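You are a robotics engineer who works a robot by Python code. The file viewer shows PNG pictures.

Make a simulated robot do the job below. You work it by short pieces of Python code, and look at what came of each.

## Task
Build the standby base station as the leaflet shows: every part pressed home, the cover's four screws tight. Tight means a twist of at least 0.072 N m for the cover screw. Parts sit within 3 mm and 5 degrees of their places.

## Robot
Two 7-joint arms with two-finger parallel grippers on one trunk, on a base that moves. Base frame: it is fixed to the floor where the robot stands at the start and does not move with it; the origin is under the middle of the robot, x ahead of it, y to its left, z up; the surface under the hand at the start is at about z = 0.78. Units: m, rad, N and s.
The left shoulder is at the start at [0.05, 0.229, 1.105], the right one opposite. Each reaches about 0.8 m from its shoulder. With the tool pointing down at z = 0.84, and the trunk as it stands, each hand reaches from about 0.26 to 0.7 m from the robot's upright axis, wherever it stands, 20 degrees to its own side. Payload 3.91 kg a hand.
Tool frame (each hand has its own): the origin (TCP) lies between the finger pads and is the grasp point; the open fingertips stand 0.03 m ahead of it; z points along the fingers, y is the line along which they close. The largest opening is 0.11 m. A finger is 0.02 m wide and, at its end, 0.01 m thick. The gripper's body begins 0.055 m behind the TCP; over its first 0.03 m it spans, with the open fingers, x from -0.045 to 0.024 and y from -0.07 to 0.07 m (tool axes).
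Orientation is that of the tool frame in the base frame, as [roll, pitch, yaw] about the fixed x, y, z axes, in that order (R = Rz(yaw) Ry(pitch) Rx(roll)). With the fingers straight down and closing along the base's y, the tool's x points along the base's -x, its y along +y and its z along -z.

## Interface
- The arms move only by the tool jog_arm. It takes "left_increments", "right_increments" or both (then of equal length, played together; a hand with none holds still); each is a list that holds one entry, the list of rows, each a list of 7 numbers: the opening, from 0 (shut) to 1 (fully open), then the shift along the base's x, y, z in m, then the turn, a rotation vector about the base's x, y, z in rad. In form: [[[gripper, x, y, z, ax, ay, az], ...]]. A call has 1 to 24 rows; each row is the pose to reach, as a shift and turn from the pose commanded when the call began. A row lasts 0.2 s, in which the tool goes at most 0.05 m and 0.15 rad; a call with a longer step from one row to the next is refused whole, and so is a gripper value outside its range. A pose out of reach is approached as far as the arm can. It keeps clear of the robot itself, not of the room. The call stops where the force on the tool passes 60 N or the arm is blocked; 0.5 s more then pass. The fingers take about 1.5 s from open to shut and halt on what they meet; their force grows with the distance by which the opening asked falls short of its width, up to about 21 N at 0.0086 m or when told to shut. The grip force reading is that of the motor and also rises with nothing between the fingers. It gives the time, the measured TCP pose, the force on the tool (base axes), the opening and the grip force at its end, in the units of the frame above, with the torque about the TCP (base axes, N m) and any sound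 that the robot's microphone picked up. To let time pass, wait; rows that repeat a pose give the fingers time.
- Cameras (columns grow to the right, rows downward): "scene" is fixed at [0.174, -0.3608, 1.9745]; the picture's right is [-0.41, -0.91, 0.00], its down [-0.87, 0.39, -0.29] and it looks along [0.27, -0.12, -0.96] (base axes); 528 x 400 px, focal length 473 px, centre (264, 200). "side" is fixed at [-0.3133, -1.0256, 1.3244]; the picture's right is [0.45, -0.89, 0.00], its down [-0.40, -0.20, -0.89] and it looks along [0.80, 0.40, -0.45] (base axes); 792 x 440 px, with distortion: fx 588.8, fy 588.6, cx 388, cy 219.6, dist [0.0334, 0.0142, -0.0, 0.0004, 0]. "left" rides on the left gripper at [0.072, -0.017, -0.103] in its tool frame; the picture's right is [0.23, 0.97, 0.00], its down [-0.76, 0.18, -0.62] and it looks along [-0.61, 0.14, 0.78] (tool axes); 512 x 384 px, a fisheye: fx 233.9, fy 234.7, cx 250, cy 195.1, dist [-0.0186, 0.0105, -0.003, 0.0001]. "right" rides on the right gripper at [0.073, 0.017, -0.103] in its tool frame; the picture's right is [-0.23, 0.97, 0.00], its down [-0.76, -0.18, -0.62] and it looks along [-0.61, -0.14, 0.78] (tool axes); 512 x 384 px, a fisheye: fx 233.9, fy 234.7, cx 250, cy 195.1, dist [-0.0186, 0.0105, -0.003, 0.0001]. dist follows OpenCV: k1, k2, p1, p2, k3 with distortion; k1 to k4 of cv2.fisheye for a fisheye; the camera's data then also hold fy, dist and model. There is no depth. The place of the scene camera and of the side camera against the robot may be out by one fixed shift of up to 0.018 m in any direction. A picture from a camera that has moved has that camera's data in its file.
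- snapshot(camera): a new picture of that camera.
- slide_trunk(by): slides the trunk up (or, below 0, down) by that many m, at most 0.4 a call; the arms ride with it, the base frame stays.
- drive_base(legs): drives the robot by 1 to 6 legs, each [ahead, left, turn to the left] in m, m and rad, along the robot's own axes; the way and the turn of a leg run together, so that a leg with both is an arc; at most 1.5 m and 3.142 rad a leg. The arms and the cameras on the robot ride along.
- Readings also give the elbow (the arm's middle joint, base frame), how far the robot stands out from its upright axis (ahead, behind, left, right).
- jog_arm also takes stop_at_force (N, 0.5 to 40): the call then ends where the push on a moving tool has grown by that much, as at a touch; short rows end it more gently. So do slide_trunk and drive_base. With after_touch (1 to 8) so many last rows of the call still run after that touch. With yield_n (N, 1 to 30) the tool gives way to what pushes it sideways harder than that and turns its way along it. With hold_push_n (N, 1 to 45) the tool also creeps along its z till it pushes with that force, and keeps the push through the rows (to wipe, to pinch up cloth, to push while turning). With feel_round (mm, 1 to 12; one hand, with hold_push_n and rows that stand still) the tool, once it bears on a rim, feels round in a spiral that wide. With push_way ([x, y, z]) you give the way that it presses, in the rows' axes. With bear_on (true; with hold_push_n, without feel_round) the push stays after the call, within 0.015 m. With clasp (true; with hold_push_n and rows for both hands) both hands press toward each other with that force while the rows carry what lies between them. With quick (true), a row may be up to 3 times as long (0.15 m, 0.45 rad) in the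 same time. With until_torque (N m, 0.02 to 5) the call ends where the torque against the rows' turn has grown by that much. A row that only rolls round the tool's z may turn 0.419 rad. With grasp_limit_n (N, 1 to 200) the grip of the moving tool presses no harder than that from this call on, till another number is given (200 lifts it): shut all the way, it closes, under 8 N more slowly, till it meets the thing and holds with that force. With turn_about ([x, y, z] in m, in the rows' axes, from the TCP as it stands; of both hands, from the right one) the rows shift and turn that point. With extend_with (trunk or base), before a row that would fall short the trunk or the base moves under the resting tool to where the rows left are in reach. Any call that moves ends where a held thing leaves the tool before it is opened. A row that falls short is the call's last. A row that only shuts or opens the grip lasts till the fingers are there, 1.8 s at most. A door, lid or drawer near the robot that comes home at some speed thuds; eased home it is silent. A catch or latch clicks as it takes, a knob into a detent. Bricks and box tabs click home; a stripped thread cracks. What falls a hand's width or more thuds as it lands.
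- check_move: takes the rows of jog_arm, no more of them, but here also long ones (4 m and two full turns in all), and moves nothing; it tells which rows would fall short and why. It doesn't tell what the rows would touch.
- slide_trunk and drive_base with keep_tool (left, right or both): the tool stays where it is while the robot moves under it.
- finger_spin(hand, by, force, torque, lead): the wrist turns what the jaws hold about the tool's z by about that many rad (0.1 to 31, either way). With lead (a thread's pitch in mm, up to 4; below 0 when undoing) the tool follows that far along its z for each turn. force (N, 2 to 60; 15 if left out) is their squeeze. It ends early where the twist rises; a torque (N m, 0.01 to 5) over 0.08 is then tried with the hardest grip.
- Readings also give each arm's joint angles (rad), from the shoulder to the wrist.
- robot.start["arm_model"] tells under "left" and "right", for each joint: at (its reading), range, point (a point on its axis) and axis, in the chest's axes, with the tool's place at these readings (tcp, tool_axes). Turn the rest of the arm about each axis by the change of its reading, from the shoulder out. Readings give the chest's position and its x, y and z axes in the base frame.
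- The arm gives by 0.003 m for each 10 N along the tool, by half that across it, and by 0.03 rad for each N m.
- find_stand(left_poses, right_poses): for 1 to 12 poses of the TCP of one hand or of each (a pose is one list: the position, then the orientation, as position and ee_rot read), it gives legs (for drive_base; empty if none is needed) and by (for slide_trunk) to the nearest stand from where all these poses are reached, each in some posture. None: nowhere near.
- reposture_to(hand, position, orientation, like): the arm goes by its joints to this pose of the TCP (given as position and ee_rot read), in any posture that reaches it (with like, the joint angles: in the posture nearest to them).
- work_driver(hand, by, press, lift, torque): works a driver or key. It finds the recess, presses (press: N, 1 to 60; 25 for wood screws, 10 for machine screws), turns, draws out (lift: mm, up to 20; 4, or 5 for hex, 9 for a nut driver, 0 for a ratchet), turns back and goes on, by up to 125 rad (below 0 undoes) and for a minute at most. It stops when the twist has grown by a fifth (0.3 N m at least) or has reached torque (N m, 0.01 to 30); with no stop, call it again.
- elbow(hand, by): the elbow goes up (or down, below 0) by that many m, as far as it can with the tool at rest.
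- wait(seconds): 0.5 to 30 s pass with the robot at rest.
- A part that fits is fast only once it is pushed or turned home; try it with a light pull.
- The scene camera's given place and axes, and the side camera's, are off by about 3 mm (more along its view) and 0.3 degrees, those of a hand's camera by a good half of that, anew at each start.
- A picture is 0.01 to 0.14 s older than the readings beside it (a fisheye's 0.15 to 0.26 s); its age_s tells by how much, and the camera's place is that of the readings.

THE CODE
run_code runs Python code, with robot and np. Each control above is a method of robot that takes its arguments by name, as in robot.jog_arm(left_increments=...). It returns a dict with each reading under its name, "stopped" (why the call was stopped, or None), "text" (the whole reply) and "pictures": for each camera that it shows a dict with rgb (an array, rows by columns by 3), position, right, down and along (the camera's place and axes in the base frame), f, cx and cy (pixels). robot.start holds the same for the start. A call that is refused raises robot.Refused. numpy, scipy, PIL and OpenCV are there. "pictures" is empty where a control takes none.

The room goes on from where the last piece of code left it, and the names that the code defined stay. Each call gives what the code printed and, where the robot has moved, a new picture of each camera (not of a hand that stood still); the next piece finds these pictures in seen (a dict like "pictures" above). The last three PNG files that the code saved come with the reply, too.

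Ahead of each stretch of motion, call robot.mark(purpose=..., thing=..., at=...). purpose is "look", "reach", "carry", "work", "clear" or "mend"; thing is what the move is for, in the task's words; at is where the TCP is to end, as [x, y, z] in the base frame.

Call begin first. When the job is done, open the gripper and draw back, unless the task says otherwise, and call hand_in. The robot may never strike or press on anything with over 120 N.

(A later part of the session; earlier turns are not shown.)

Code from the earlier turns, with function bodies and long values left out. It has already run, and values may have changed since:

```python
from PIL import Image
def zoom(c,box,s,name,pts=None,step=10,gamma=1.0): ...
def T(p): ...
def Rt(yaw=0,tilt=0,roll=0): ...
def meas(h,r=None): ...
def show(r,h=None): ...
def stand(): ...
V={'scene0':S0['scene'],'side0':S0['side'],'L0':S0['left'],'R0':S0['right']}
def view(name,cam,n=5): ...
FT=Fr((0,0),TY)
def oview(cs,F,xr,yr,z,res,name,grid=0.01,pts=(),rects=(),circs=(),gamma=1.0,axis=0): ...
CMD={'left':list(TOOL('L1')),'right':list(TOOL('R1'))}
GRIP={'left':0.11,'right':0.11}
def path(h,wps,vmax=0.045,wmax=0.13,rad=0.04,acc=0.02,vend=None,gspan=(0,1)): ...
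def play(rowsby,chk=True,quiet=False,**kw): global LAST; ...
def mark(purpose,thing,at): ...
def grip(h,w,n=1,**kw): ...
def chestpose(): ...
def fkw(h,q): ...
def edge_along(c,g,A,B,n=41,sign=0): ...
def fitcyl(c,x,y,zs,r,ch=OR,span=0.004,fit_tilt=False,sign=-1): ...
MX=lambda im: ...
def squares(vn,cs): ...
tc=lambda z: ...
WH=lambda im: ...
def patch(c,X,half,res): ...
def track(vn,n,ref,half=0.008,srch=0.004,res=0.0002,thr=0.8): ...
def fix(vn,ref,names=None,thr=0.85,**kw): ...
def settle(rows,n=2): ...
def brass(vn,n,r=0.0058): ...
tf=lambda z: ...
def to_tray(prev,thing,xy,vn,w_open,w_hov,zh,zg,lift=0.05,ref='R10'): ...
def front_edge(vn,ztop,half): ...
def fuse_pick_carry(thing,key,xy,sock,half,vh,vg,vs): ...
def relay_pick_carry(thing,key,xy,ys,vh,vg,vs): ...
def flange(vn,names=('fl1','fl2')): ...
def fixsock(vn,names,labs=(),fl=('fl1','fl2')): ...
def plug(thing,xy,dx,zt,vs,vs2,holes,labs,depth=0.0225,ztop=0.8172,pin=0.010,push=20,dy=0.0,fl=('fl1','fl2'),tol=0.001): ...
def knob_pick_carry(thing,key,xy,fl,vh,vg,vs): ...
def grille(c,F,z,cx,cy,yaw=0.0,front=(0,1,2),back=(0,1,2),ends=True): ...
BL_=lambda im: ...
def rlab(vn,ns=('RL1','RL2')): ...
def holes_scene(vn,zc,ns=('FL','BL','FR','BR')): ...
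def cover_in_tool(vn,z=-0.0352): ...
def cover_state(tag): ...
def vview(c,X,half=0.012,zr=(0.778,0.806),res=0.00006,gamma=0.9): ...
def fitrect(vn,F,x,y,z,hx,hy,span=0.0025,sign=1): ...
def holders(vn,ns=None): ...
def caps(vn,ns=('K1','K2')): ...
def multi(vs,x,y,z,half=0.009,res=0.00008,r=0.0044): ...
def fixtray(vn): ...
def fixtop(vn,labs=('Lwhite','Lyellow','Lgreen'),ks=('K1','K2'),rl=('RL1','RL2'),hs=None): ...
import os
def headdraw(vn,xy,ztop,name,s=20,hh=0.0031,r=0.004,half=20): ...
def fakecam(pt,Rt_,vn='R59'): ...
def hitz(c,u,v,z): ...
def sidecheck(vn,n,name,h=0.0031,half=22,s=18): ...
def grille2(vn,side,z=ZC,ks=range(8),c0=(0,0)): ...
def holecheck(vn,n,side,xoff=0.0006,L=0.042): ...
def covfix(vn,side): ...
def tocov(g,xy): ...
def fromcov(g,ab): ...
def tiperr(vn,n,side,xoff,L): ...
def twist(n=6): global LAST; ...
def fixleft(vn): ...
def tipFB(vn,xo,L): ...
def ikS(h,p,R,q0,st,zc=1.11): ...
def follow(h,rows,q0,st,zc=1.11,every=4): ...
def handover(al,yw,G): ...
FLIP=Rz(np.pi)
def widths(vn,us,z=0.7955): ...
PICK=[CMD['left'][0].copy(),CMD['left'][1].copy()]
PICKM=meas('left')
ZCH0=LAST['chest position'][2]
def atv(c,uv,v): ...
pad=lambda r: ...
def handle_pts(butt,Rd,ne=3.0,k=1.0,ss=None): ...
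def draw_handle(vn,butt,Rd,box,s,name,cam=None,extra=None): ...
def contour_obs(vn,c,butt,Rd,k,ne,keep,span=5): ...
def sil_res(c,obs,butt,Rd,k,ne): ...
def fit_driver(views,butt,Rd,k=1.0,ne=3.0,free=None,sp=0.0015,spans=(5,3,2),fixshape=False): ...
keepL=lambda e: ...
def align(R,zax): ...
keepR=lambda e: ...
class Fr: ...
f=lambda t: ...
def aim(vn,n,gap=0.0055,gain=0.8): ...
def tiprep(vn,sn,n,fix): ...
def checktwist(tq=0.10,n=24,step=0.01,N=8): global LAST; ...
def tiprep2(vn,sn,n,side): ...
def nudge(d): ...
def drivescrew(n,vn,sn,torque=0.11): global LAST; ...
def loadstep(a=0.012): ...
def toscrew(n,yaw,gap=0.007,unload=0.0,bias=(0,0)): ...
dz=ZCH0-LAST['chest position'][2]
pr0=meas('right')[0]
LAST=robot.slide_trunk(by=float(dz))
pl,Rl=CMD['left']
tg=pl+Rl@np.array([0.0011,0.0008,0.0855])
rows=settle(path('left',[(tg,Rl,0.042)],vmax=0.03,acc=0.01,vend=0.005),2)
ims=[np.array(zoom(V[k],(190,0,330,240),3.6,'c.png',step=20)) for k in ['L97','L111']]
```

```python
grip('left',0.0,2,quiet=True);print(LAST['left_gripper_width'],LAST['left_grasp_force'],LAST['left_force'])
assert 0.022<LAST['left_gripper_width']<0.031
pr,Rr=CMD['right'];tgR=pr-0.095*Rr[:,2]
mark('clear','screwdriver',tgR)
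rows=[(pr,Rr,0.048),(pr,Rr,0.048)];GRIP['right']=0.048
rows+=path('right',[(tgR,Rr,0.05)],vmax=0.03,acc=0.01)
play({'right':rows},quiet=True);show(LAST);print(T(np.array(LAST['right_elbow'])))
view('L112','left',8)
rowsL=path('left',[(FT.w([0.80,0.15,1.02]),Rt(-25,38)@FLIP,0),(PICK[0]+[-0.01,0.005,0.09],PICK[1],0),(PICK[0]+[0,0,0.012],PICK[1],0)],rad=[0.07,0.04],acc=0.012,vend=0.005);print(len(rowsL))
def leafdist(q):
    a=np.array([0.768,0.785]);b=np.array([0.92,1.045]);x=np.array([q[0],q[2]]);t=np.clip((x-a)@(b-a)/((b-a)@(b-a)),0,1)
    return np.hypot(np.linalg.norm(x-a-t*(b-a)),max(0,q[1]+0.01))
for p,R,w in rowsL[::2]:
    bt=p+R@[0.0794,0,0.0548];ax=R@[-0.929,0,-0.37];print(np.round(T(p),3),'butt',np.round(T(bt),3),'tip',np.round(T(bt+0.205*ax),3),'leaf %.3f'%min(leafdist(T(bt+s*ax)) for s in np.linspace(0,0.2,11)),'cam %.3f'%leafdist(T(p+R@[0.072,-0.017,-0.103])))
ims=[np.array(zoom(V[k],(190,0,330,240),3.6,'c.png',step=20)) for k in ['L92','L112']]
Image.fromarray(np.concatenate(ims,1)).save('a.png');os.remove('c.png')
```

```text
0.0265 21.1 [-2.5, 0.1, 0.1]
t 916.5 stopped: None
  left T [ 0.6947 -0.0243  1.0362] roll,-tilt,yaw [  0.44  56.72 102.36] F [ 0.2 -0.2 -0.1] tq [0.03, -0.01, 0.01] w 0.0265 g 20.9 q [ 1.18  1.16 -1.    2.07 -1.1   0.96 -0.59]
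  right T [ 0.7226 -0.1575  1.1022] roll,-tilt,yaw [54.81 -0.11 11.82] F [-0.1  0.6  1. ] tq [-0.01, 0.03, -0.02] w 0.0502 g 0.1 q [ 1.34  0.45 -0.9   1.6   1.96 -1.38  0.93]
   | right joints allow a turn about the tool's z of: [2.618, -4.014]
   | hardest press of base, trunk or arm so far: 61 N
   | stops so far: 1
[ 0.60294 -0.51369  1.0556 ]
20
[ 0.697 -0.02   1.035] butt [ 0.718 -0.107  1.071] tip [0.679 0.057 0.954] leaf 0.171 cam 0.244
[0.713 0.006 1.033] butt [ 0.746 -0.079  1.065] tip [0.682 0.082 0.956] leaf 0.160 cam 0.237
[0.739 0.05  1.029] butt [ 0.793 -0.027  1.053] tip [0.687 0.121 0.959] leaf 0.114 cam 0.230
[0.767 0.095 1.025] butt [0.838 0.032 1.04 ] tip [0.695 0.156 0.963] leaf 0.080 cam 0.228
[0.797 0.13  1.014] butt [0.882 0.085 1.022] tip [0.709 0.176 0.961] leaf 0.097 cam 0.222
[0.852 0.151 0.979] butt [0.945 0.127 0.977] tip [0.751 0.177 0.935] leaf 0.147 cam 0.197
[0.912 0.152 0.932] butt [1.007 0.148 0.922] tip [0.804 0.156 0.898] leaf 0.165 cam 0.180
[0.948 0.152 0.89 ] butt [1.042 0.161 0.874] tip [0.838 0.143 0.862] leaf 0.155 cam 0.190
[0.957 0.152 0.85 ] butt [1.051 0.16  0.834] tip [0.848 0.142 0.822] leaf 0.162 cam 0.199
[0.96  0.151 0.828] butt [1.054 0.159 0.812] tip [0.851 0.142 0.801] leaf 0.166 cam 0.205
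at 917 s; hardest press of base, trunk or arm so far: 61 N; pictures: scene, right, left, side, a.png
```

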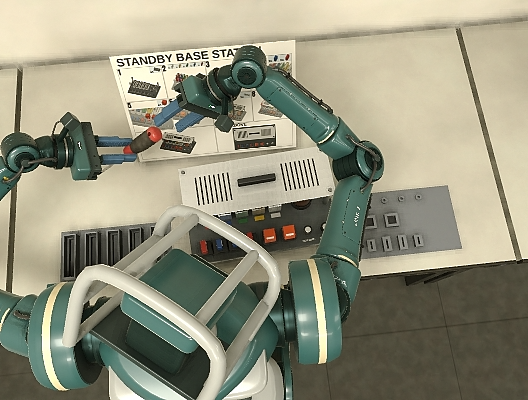

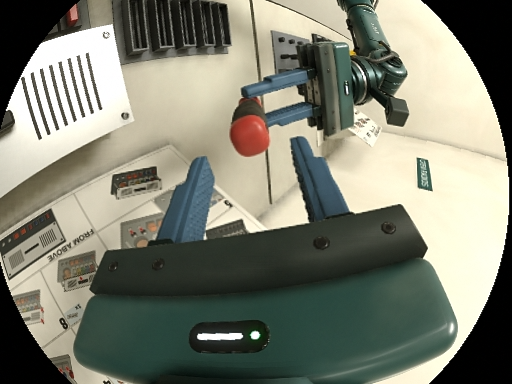

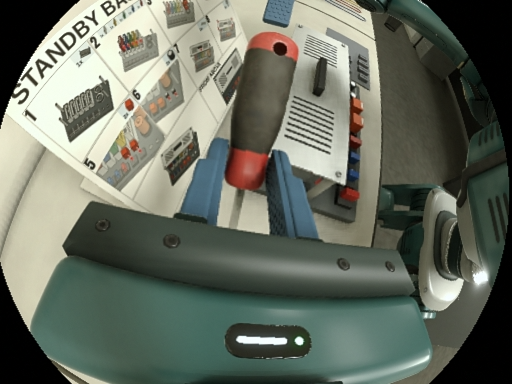

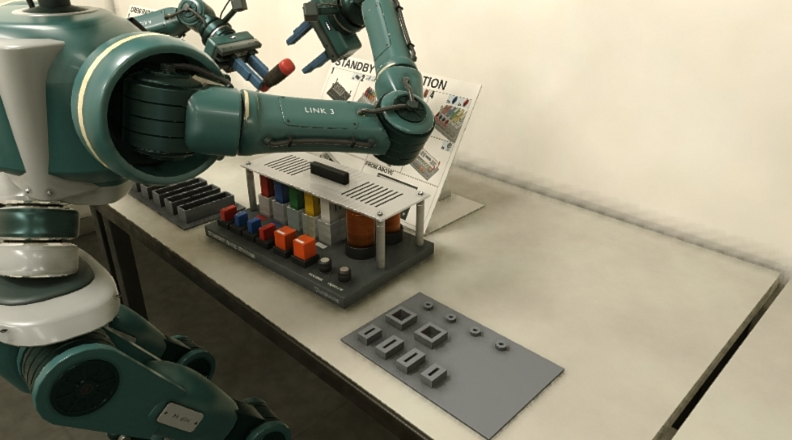

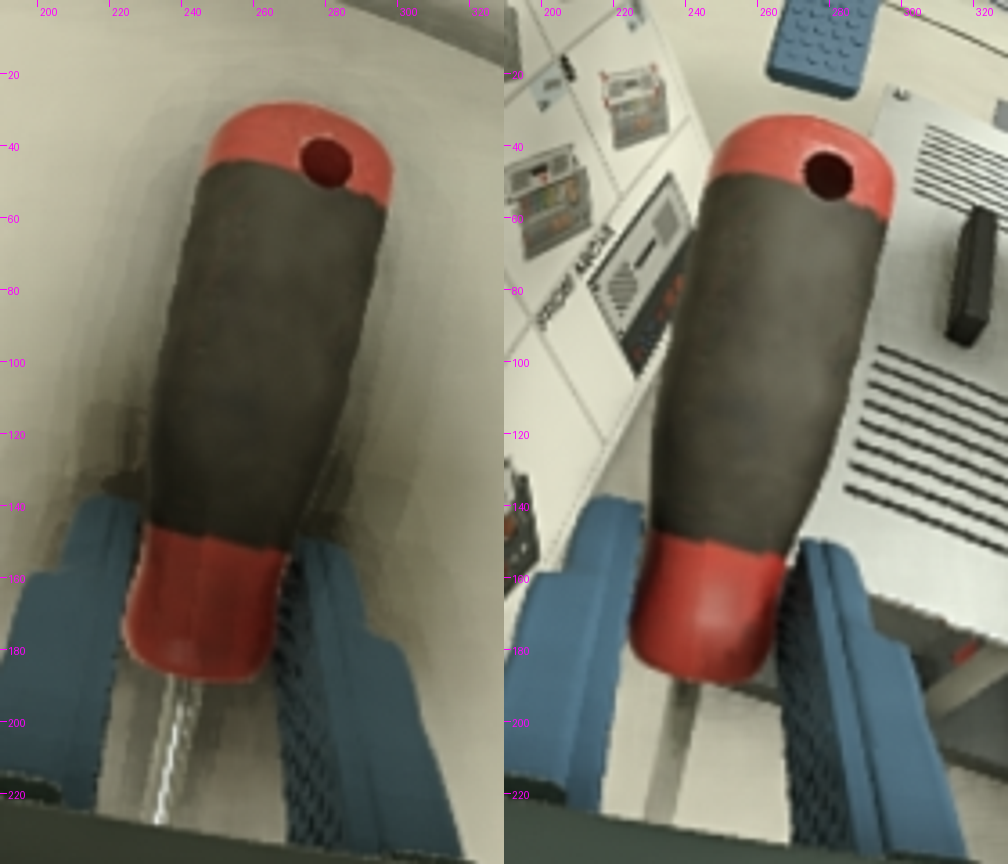

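```python
mark('carry','screwdriver',PICK[0])
rowsR=path('right',[(FT.w([0.60,-0.36,1.10]),Rt(4),0.08)],vmax=0.02,wmax=0.08)
play({'left':rowsL,'right':rowsR})
p0,R0=CMD['left']
rows=[(p0-[0,0,z],R0,0.0) for z in(0.004,0.007,0.009,0.011,0.0125,0.014,0.015)]
play({'left':rows+[rows[-1]]},chk=False,stop_at_force=2.5)
print(T(PICKM[0]))
view('L113','left',8)
oview(['L91','L113'],FT,(0.90,1.08),(0.10,0.21),0.7955,0.0002,'a.png',axis=1)
```

```text
read-cmd left [ 0.7  0.5 -0.5] [ 6.1 -1.1  1.4]
  read-cmd right [0.3 1.1 0.4] [ 1.8 -2.9  1.5]
t 920.9 stopped: None
  left T [0.961  0.1515 0.8242] roll,-tilt,yaw [  -0.38   25.1  -175.08] F [-0.7  0.2 -0.6] tq [-0.01, 0.01, -0.01] w 0.0265 g 20.8 q [ 1.26  0.55 -1.31  0.85 -2.02  1.07  0.43]
  right T [ 0.6003 -0.3589  1.1004] roll,-tilt,yaw [ 0.09 -0.17  4.09] F [-0.6 -0.3  0.1] tq [0.0, -0.02, 0.02] w 0.0802 g 0.2 q [ 1.95  0.91 -1.34  2.11  2.06 -1.88  1.24]
   | left joints allow a turn about the tool's z of: [3.491, -2.618]
   | right joints allow a turn about the tool's z of: [1.92, -4.189]
   | hardest press of base, trunk or arm so far: 61 N
   | stops so far: 1
t 922.4 stopped: stopped in row 5 (left hand): the force on the tool changed by as much as was asked; the commanded pose now lies on the row's line, as far along as the tool got
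  left T [0.961  0.1508 0.8179] roll,-tilt,yaw [  -0.38   25.1  -175.08] F [ 0.3 -0.1  0.3] tq [-0.03, -0.02, 0.02] w 0.0265 g 21.8 q [ 1.26  0.55 -1.31  0.84 -2.02  1.06  0.43]
   | left joints allow a turn about the tool's z of: [3.491, -2.618]
   | hardest press of base, trunk or arm so far: 61 N
   | stops so far: 1
   | stopped in row 5 (left hand): the force on the tool changed by as much as was asked; the commanded pose now lies on the row's line, as far along as the tool got
[0.96095 0.15324 0.8142 ]
at 922 s; hardest press of base, trunk or arm so far: 61 N; pictures: scene, right, left, side, a.png
```

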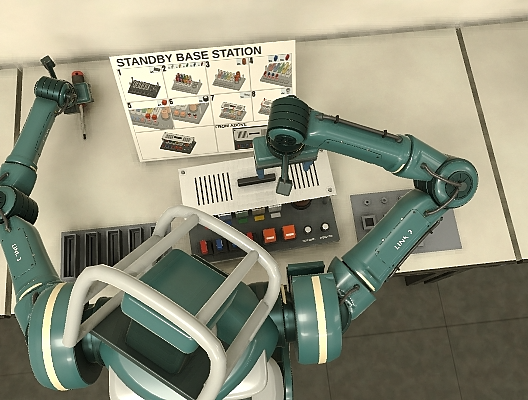

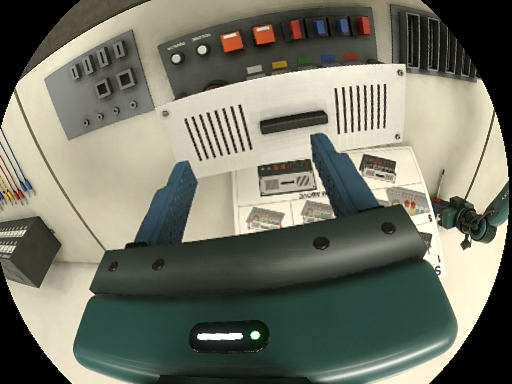

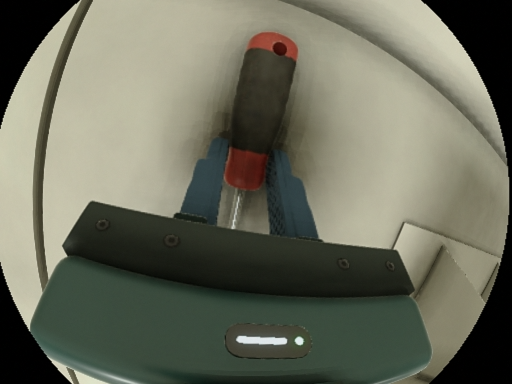

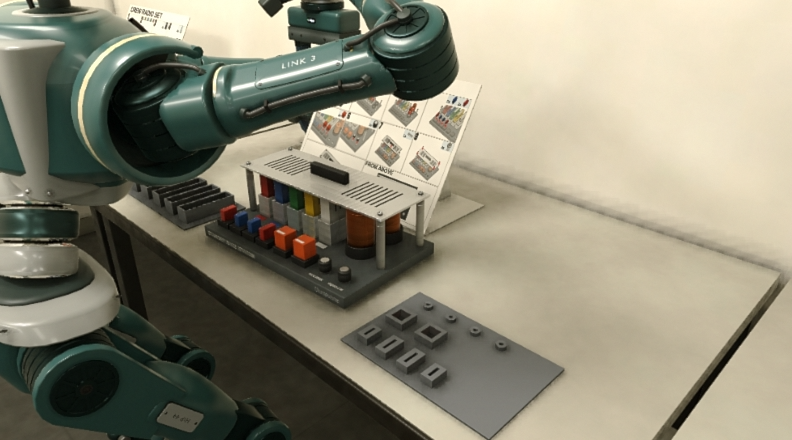

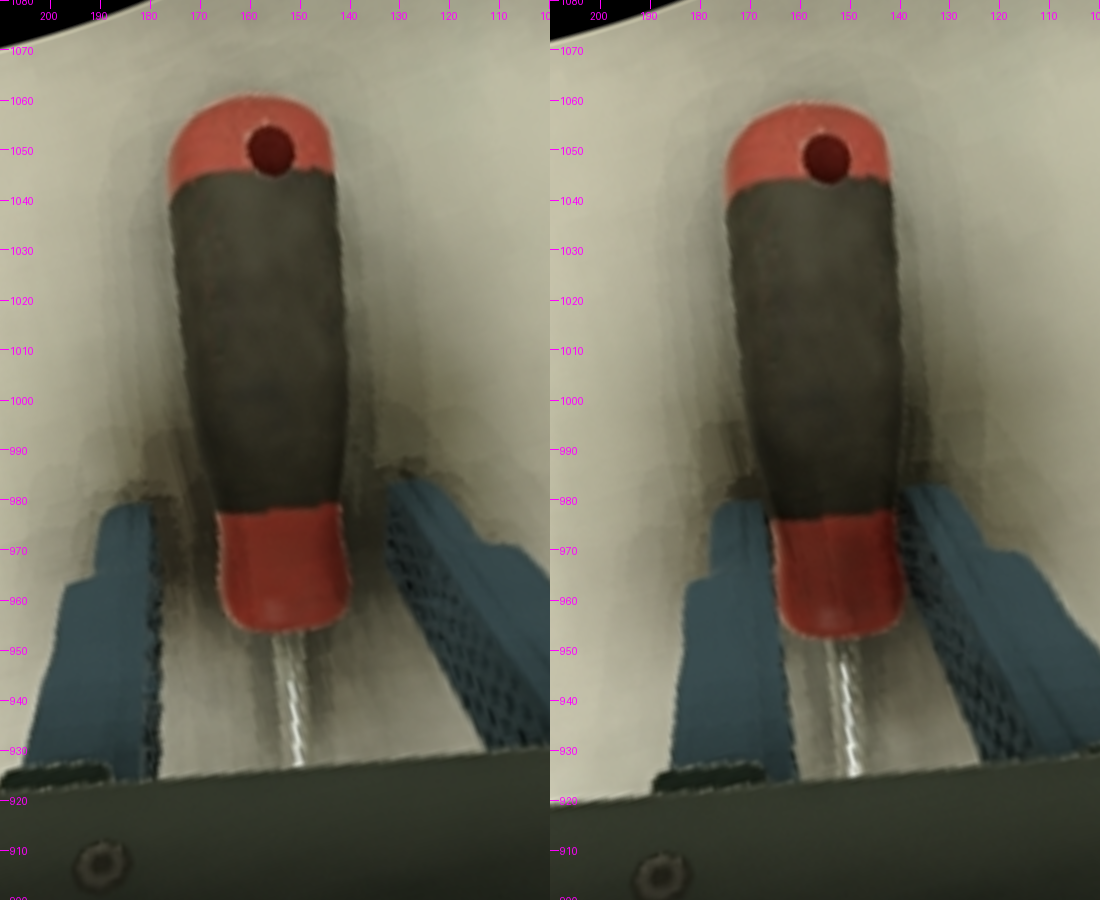

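```python
p0,R0=CMD['left'];tg=FT.w([0.70,0.15,1.02])
mark('clear','screwdriver',tg)
rows=[(p0,R0,0.05),(p0,R0,0.05)];GRIP['left']=0.05
rows+=path('left',[(p0+FT.R@np.array([-0.02,0,0.07]),R0,0.055),(tg,Rt(5,10)@FLIP,0.08)],vmax=0.04,rad=0.04,acc=0.012)
play({'left':settle(rows,2)});show(LAST,'right')
view('R114','right',12);view('side36','side',12);view('scene114','scene',12)
zoom(V['side36'],(195,125,455,320),4.5,'a.png',step=0,gamma=0.85)
zoom(V['R114'],(130,0,430,190),4,'b.png',step=0,gamma=0.85)
ims=[np.array(zoom(V[k],(50,30,480,300),2,'c.png',step=0)) for k in ['scene0','scene114']]
Image.fromarray(np.concatenate(ims,0)).save('c.png')
```

```text
read-cmd left [ 0.8  0.2 -3. ] [-3.7  1.2 -3. ]
t 926.5 stopped: None
  left T [0.7008 0.1502 1.017 ] roll,-tilt,yaw [   0.21    9.91 -175.13] F [ 0.1 -0.2  1.2] tq [0.03, 0.05, -0.01] w 0.0802 g 0.0 q [ 1.46  1.18 -1.11  1.99 -1.6   1.8   0.87]
   | left joints allow a turn about the tool's z of: [3.84, -2.094]
   | hardest press of base, trunk or arm so far: 61 N
   | stops so far: 1
t 926.5 stopped: None
  right T [ 0.6001 -0.359   1.1005] roll,-tilt,yaw [ 0.09 -0.17  4.09] F [1.  0.4 0. ] tq [0.04, -0.01, 0.01] w 0.0802 g 0.0 q [ 1.95  0.91 -1.34  2.11  2.06 -1.88  1.24]
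   | left joints allow a turn about the tool's z of: [3.84, -2.094]
   | hardest press of base, trunk or arm so far: 61 N
   | stops so far: 1
at 927 s; hardest press of base, trunk or arm so far: 61 N; pictures: scene, left, side, a.png, b.png, c.png
```

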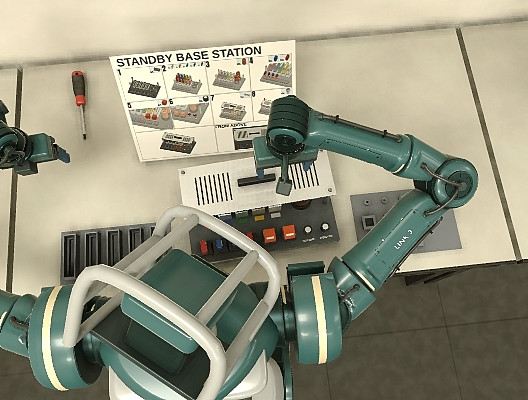

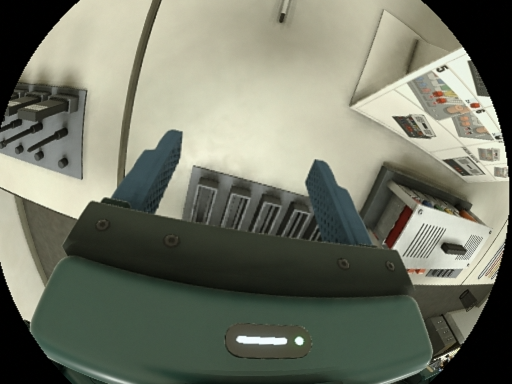

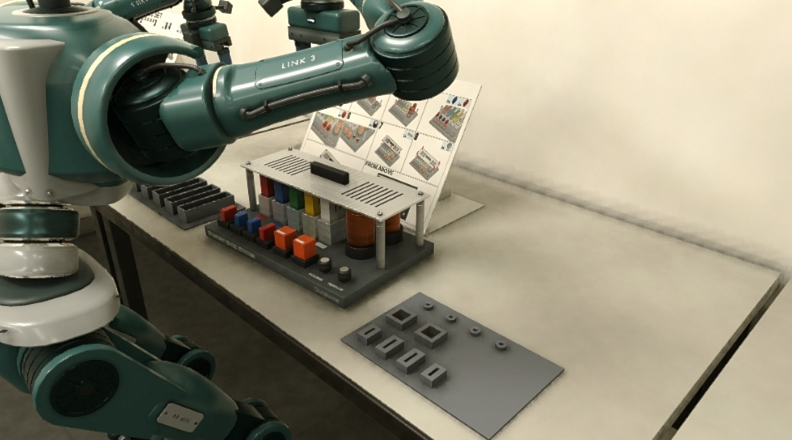

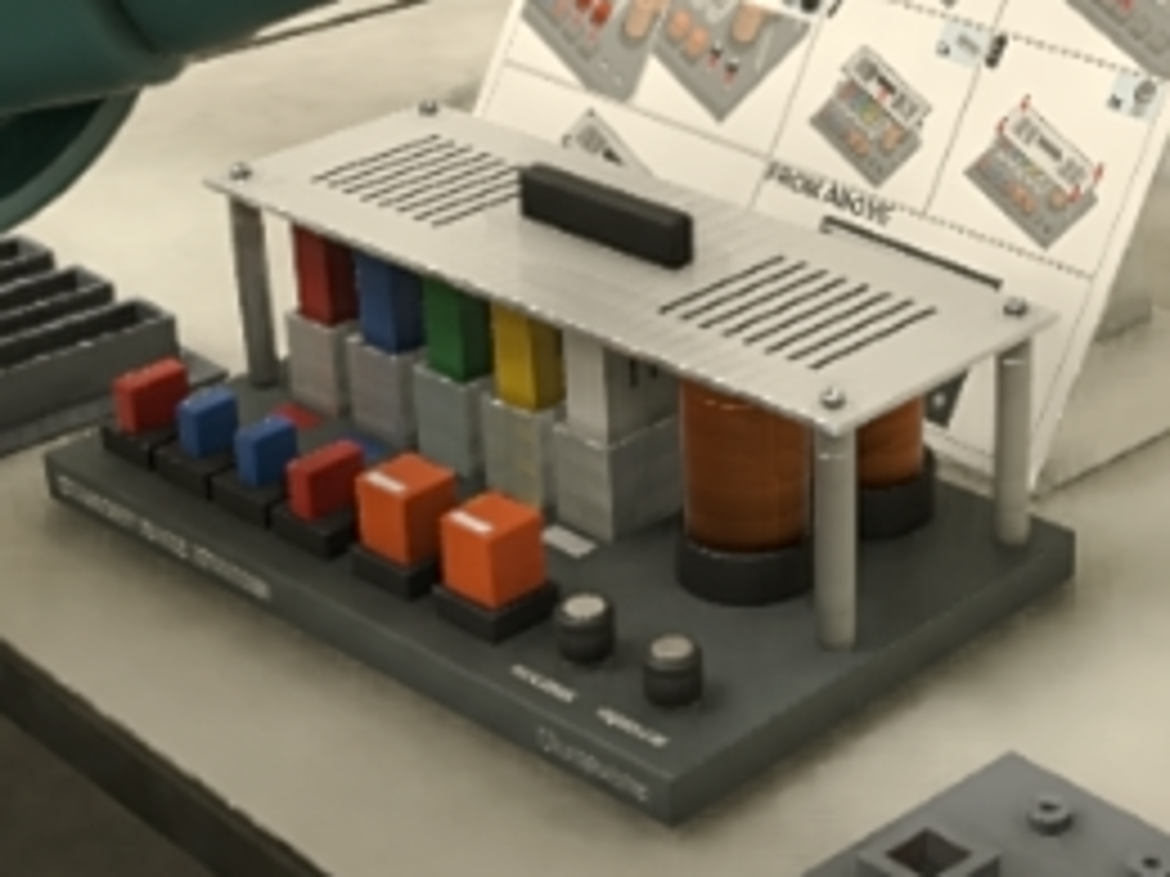

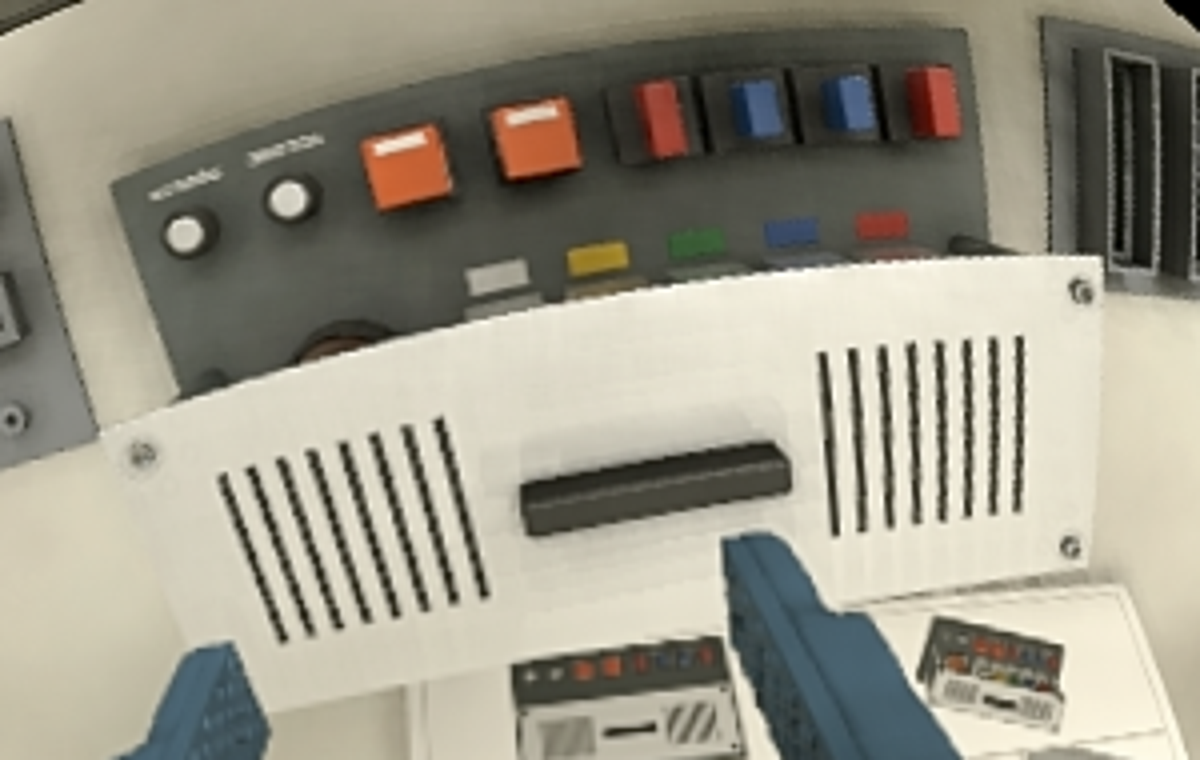

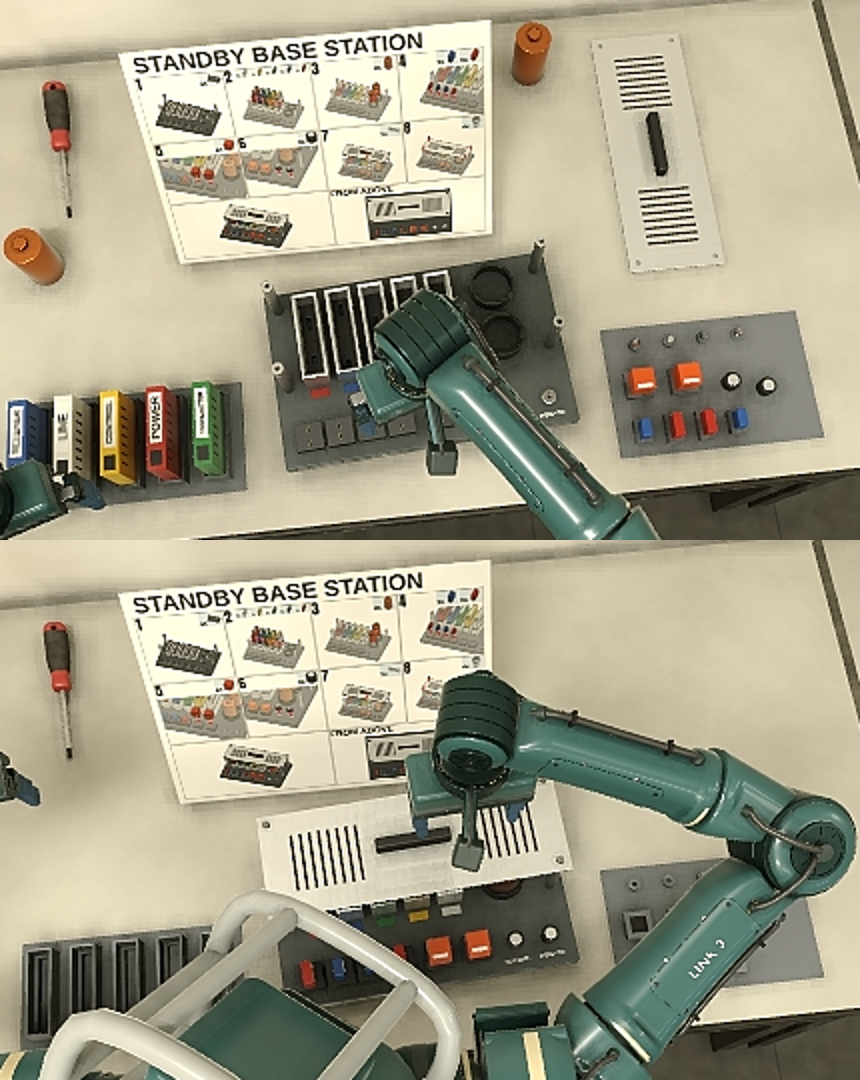

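Request:
hand_in()

```text
Handed in.
```

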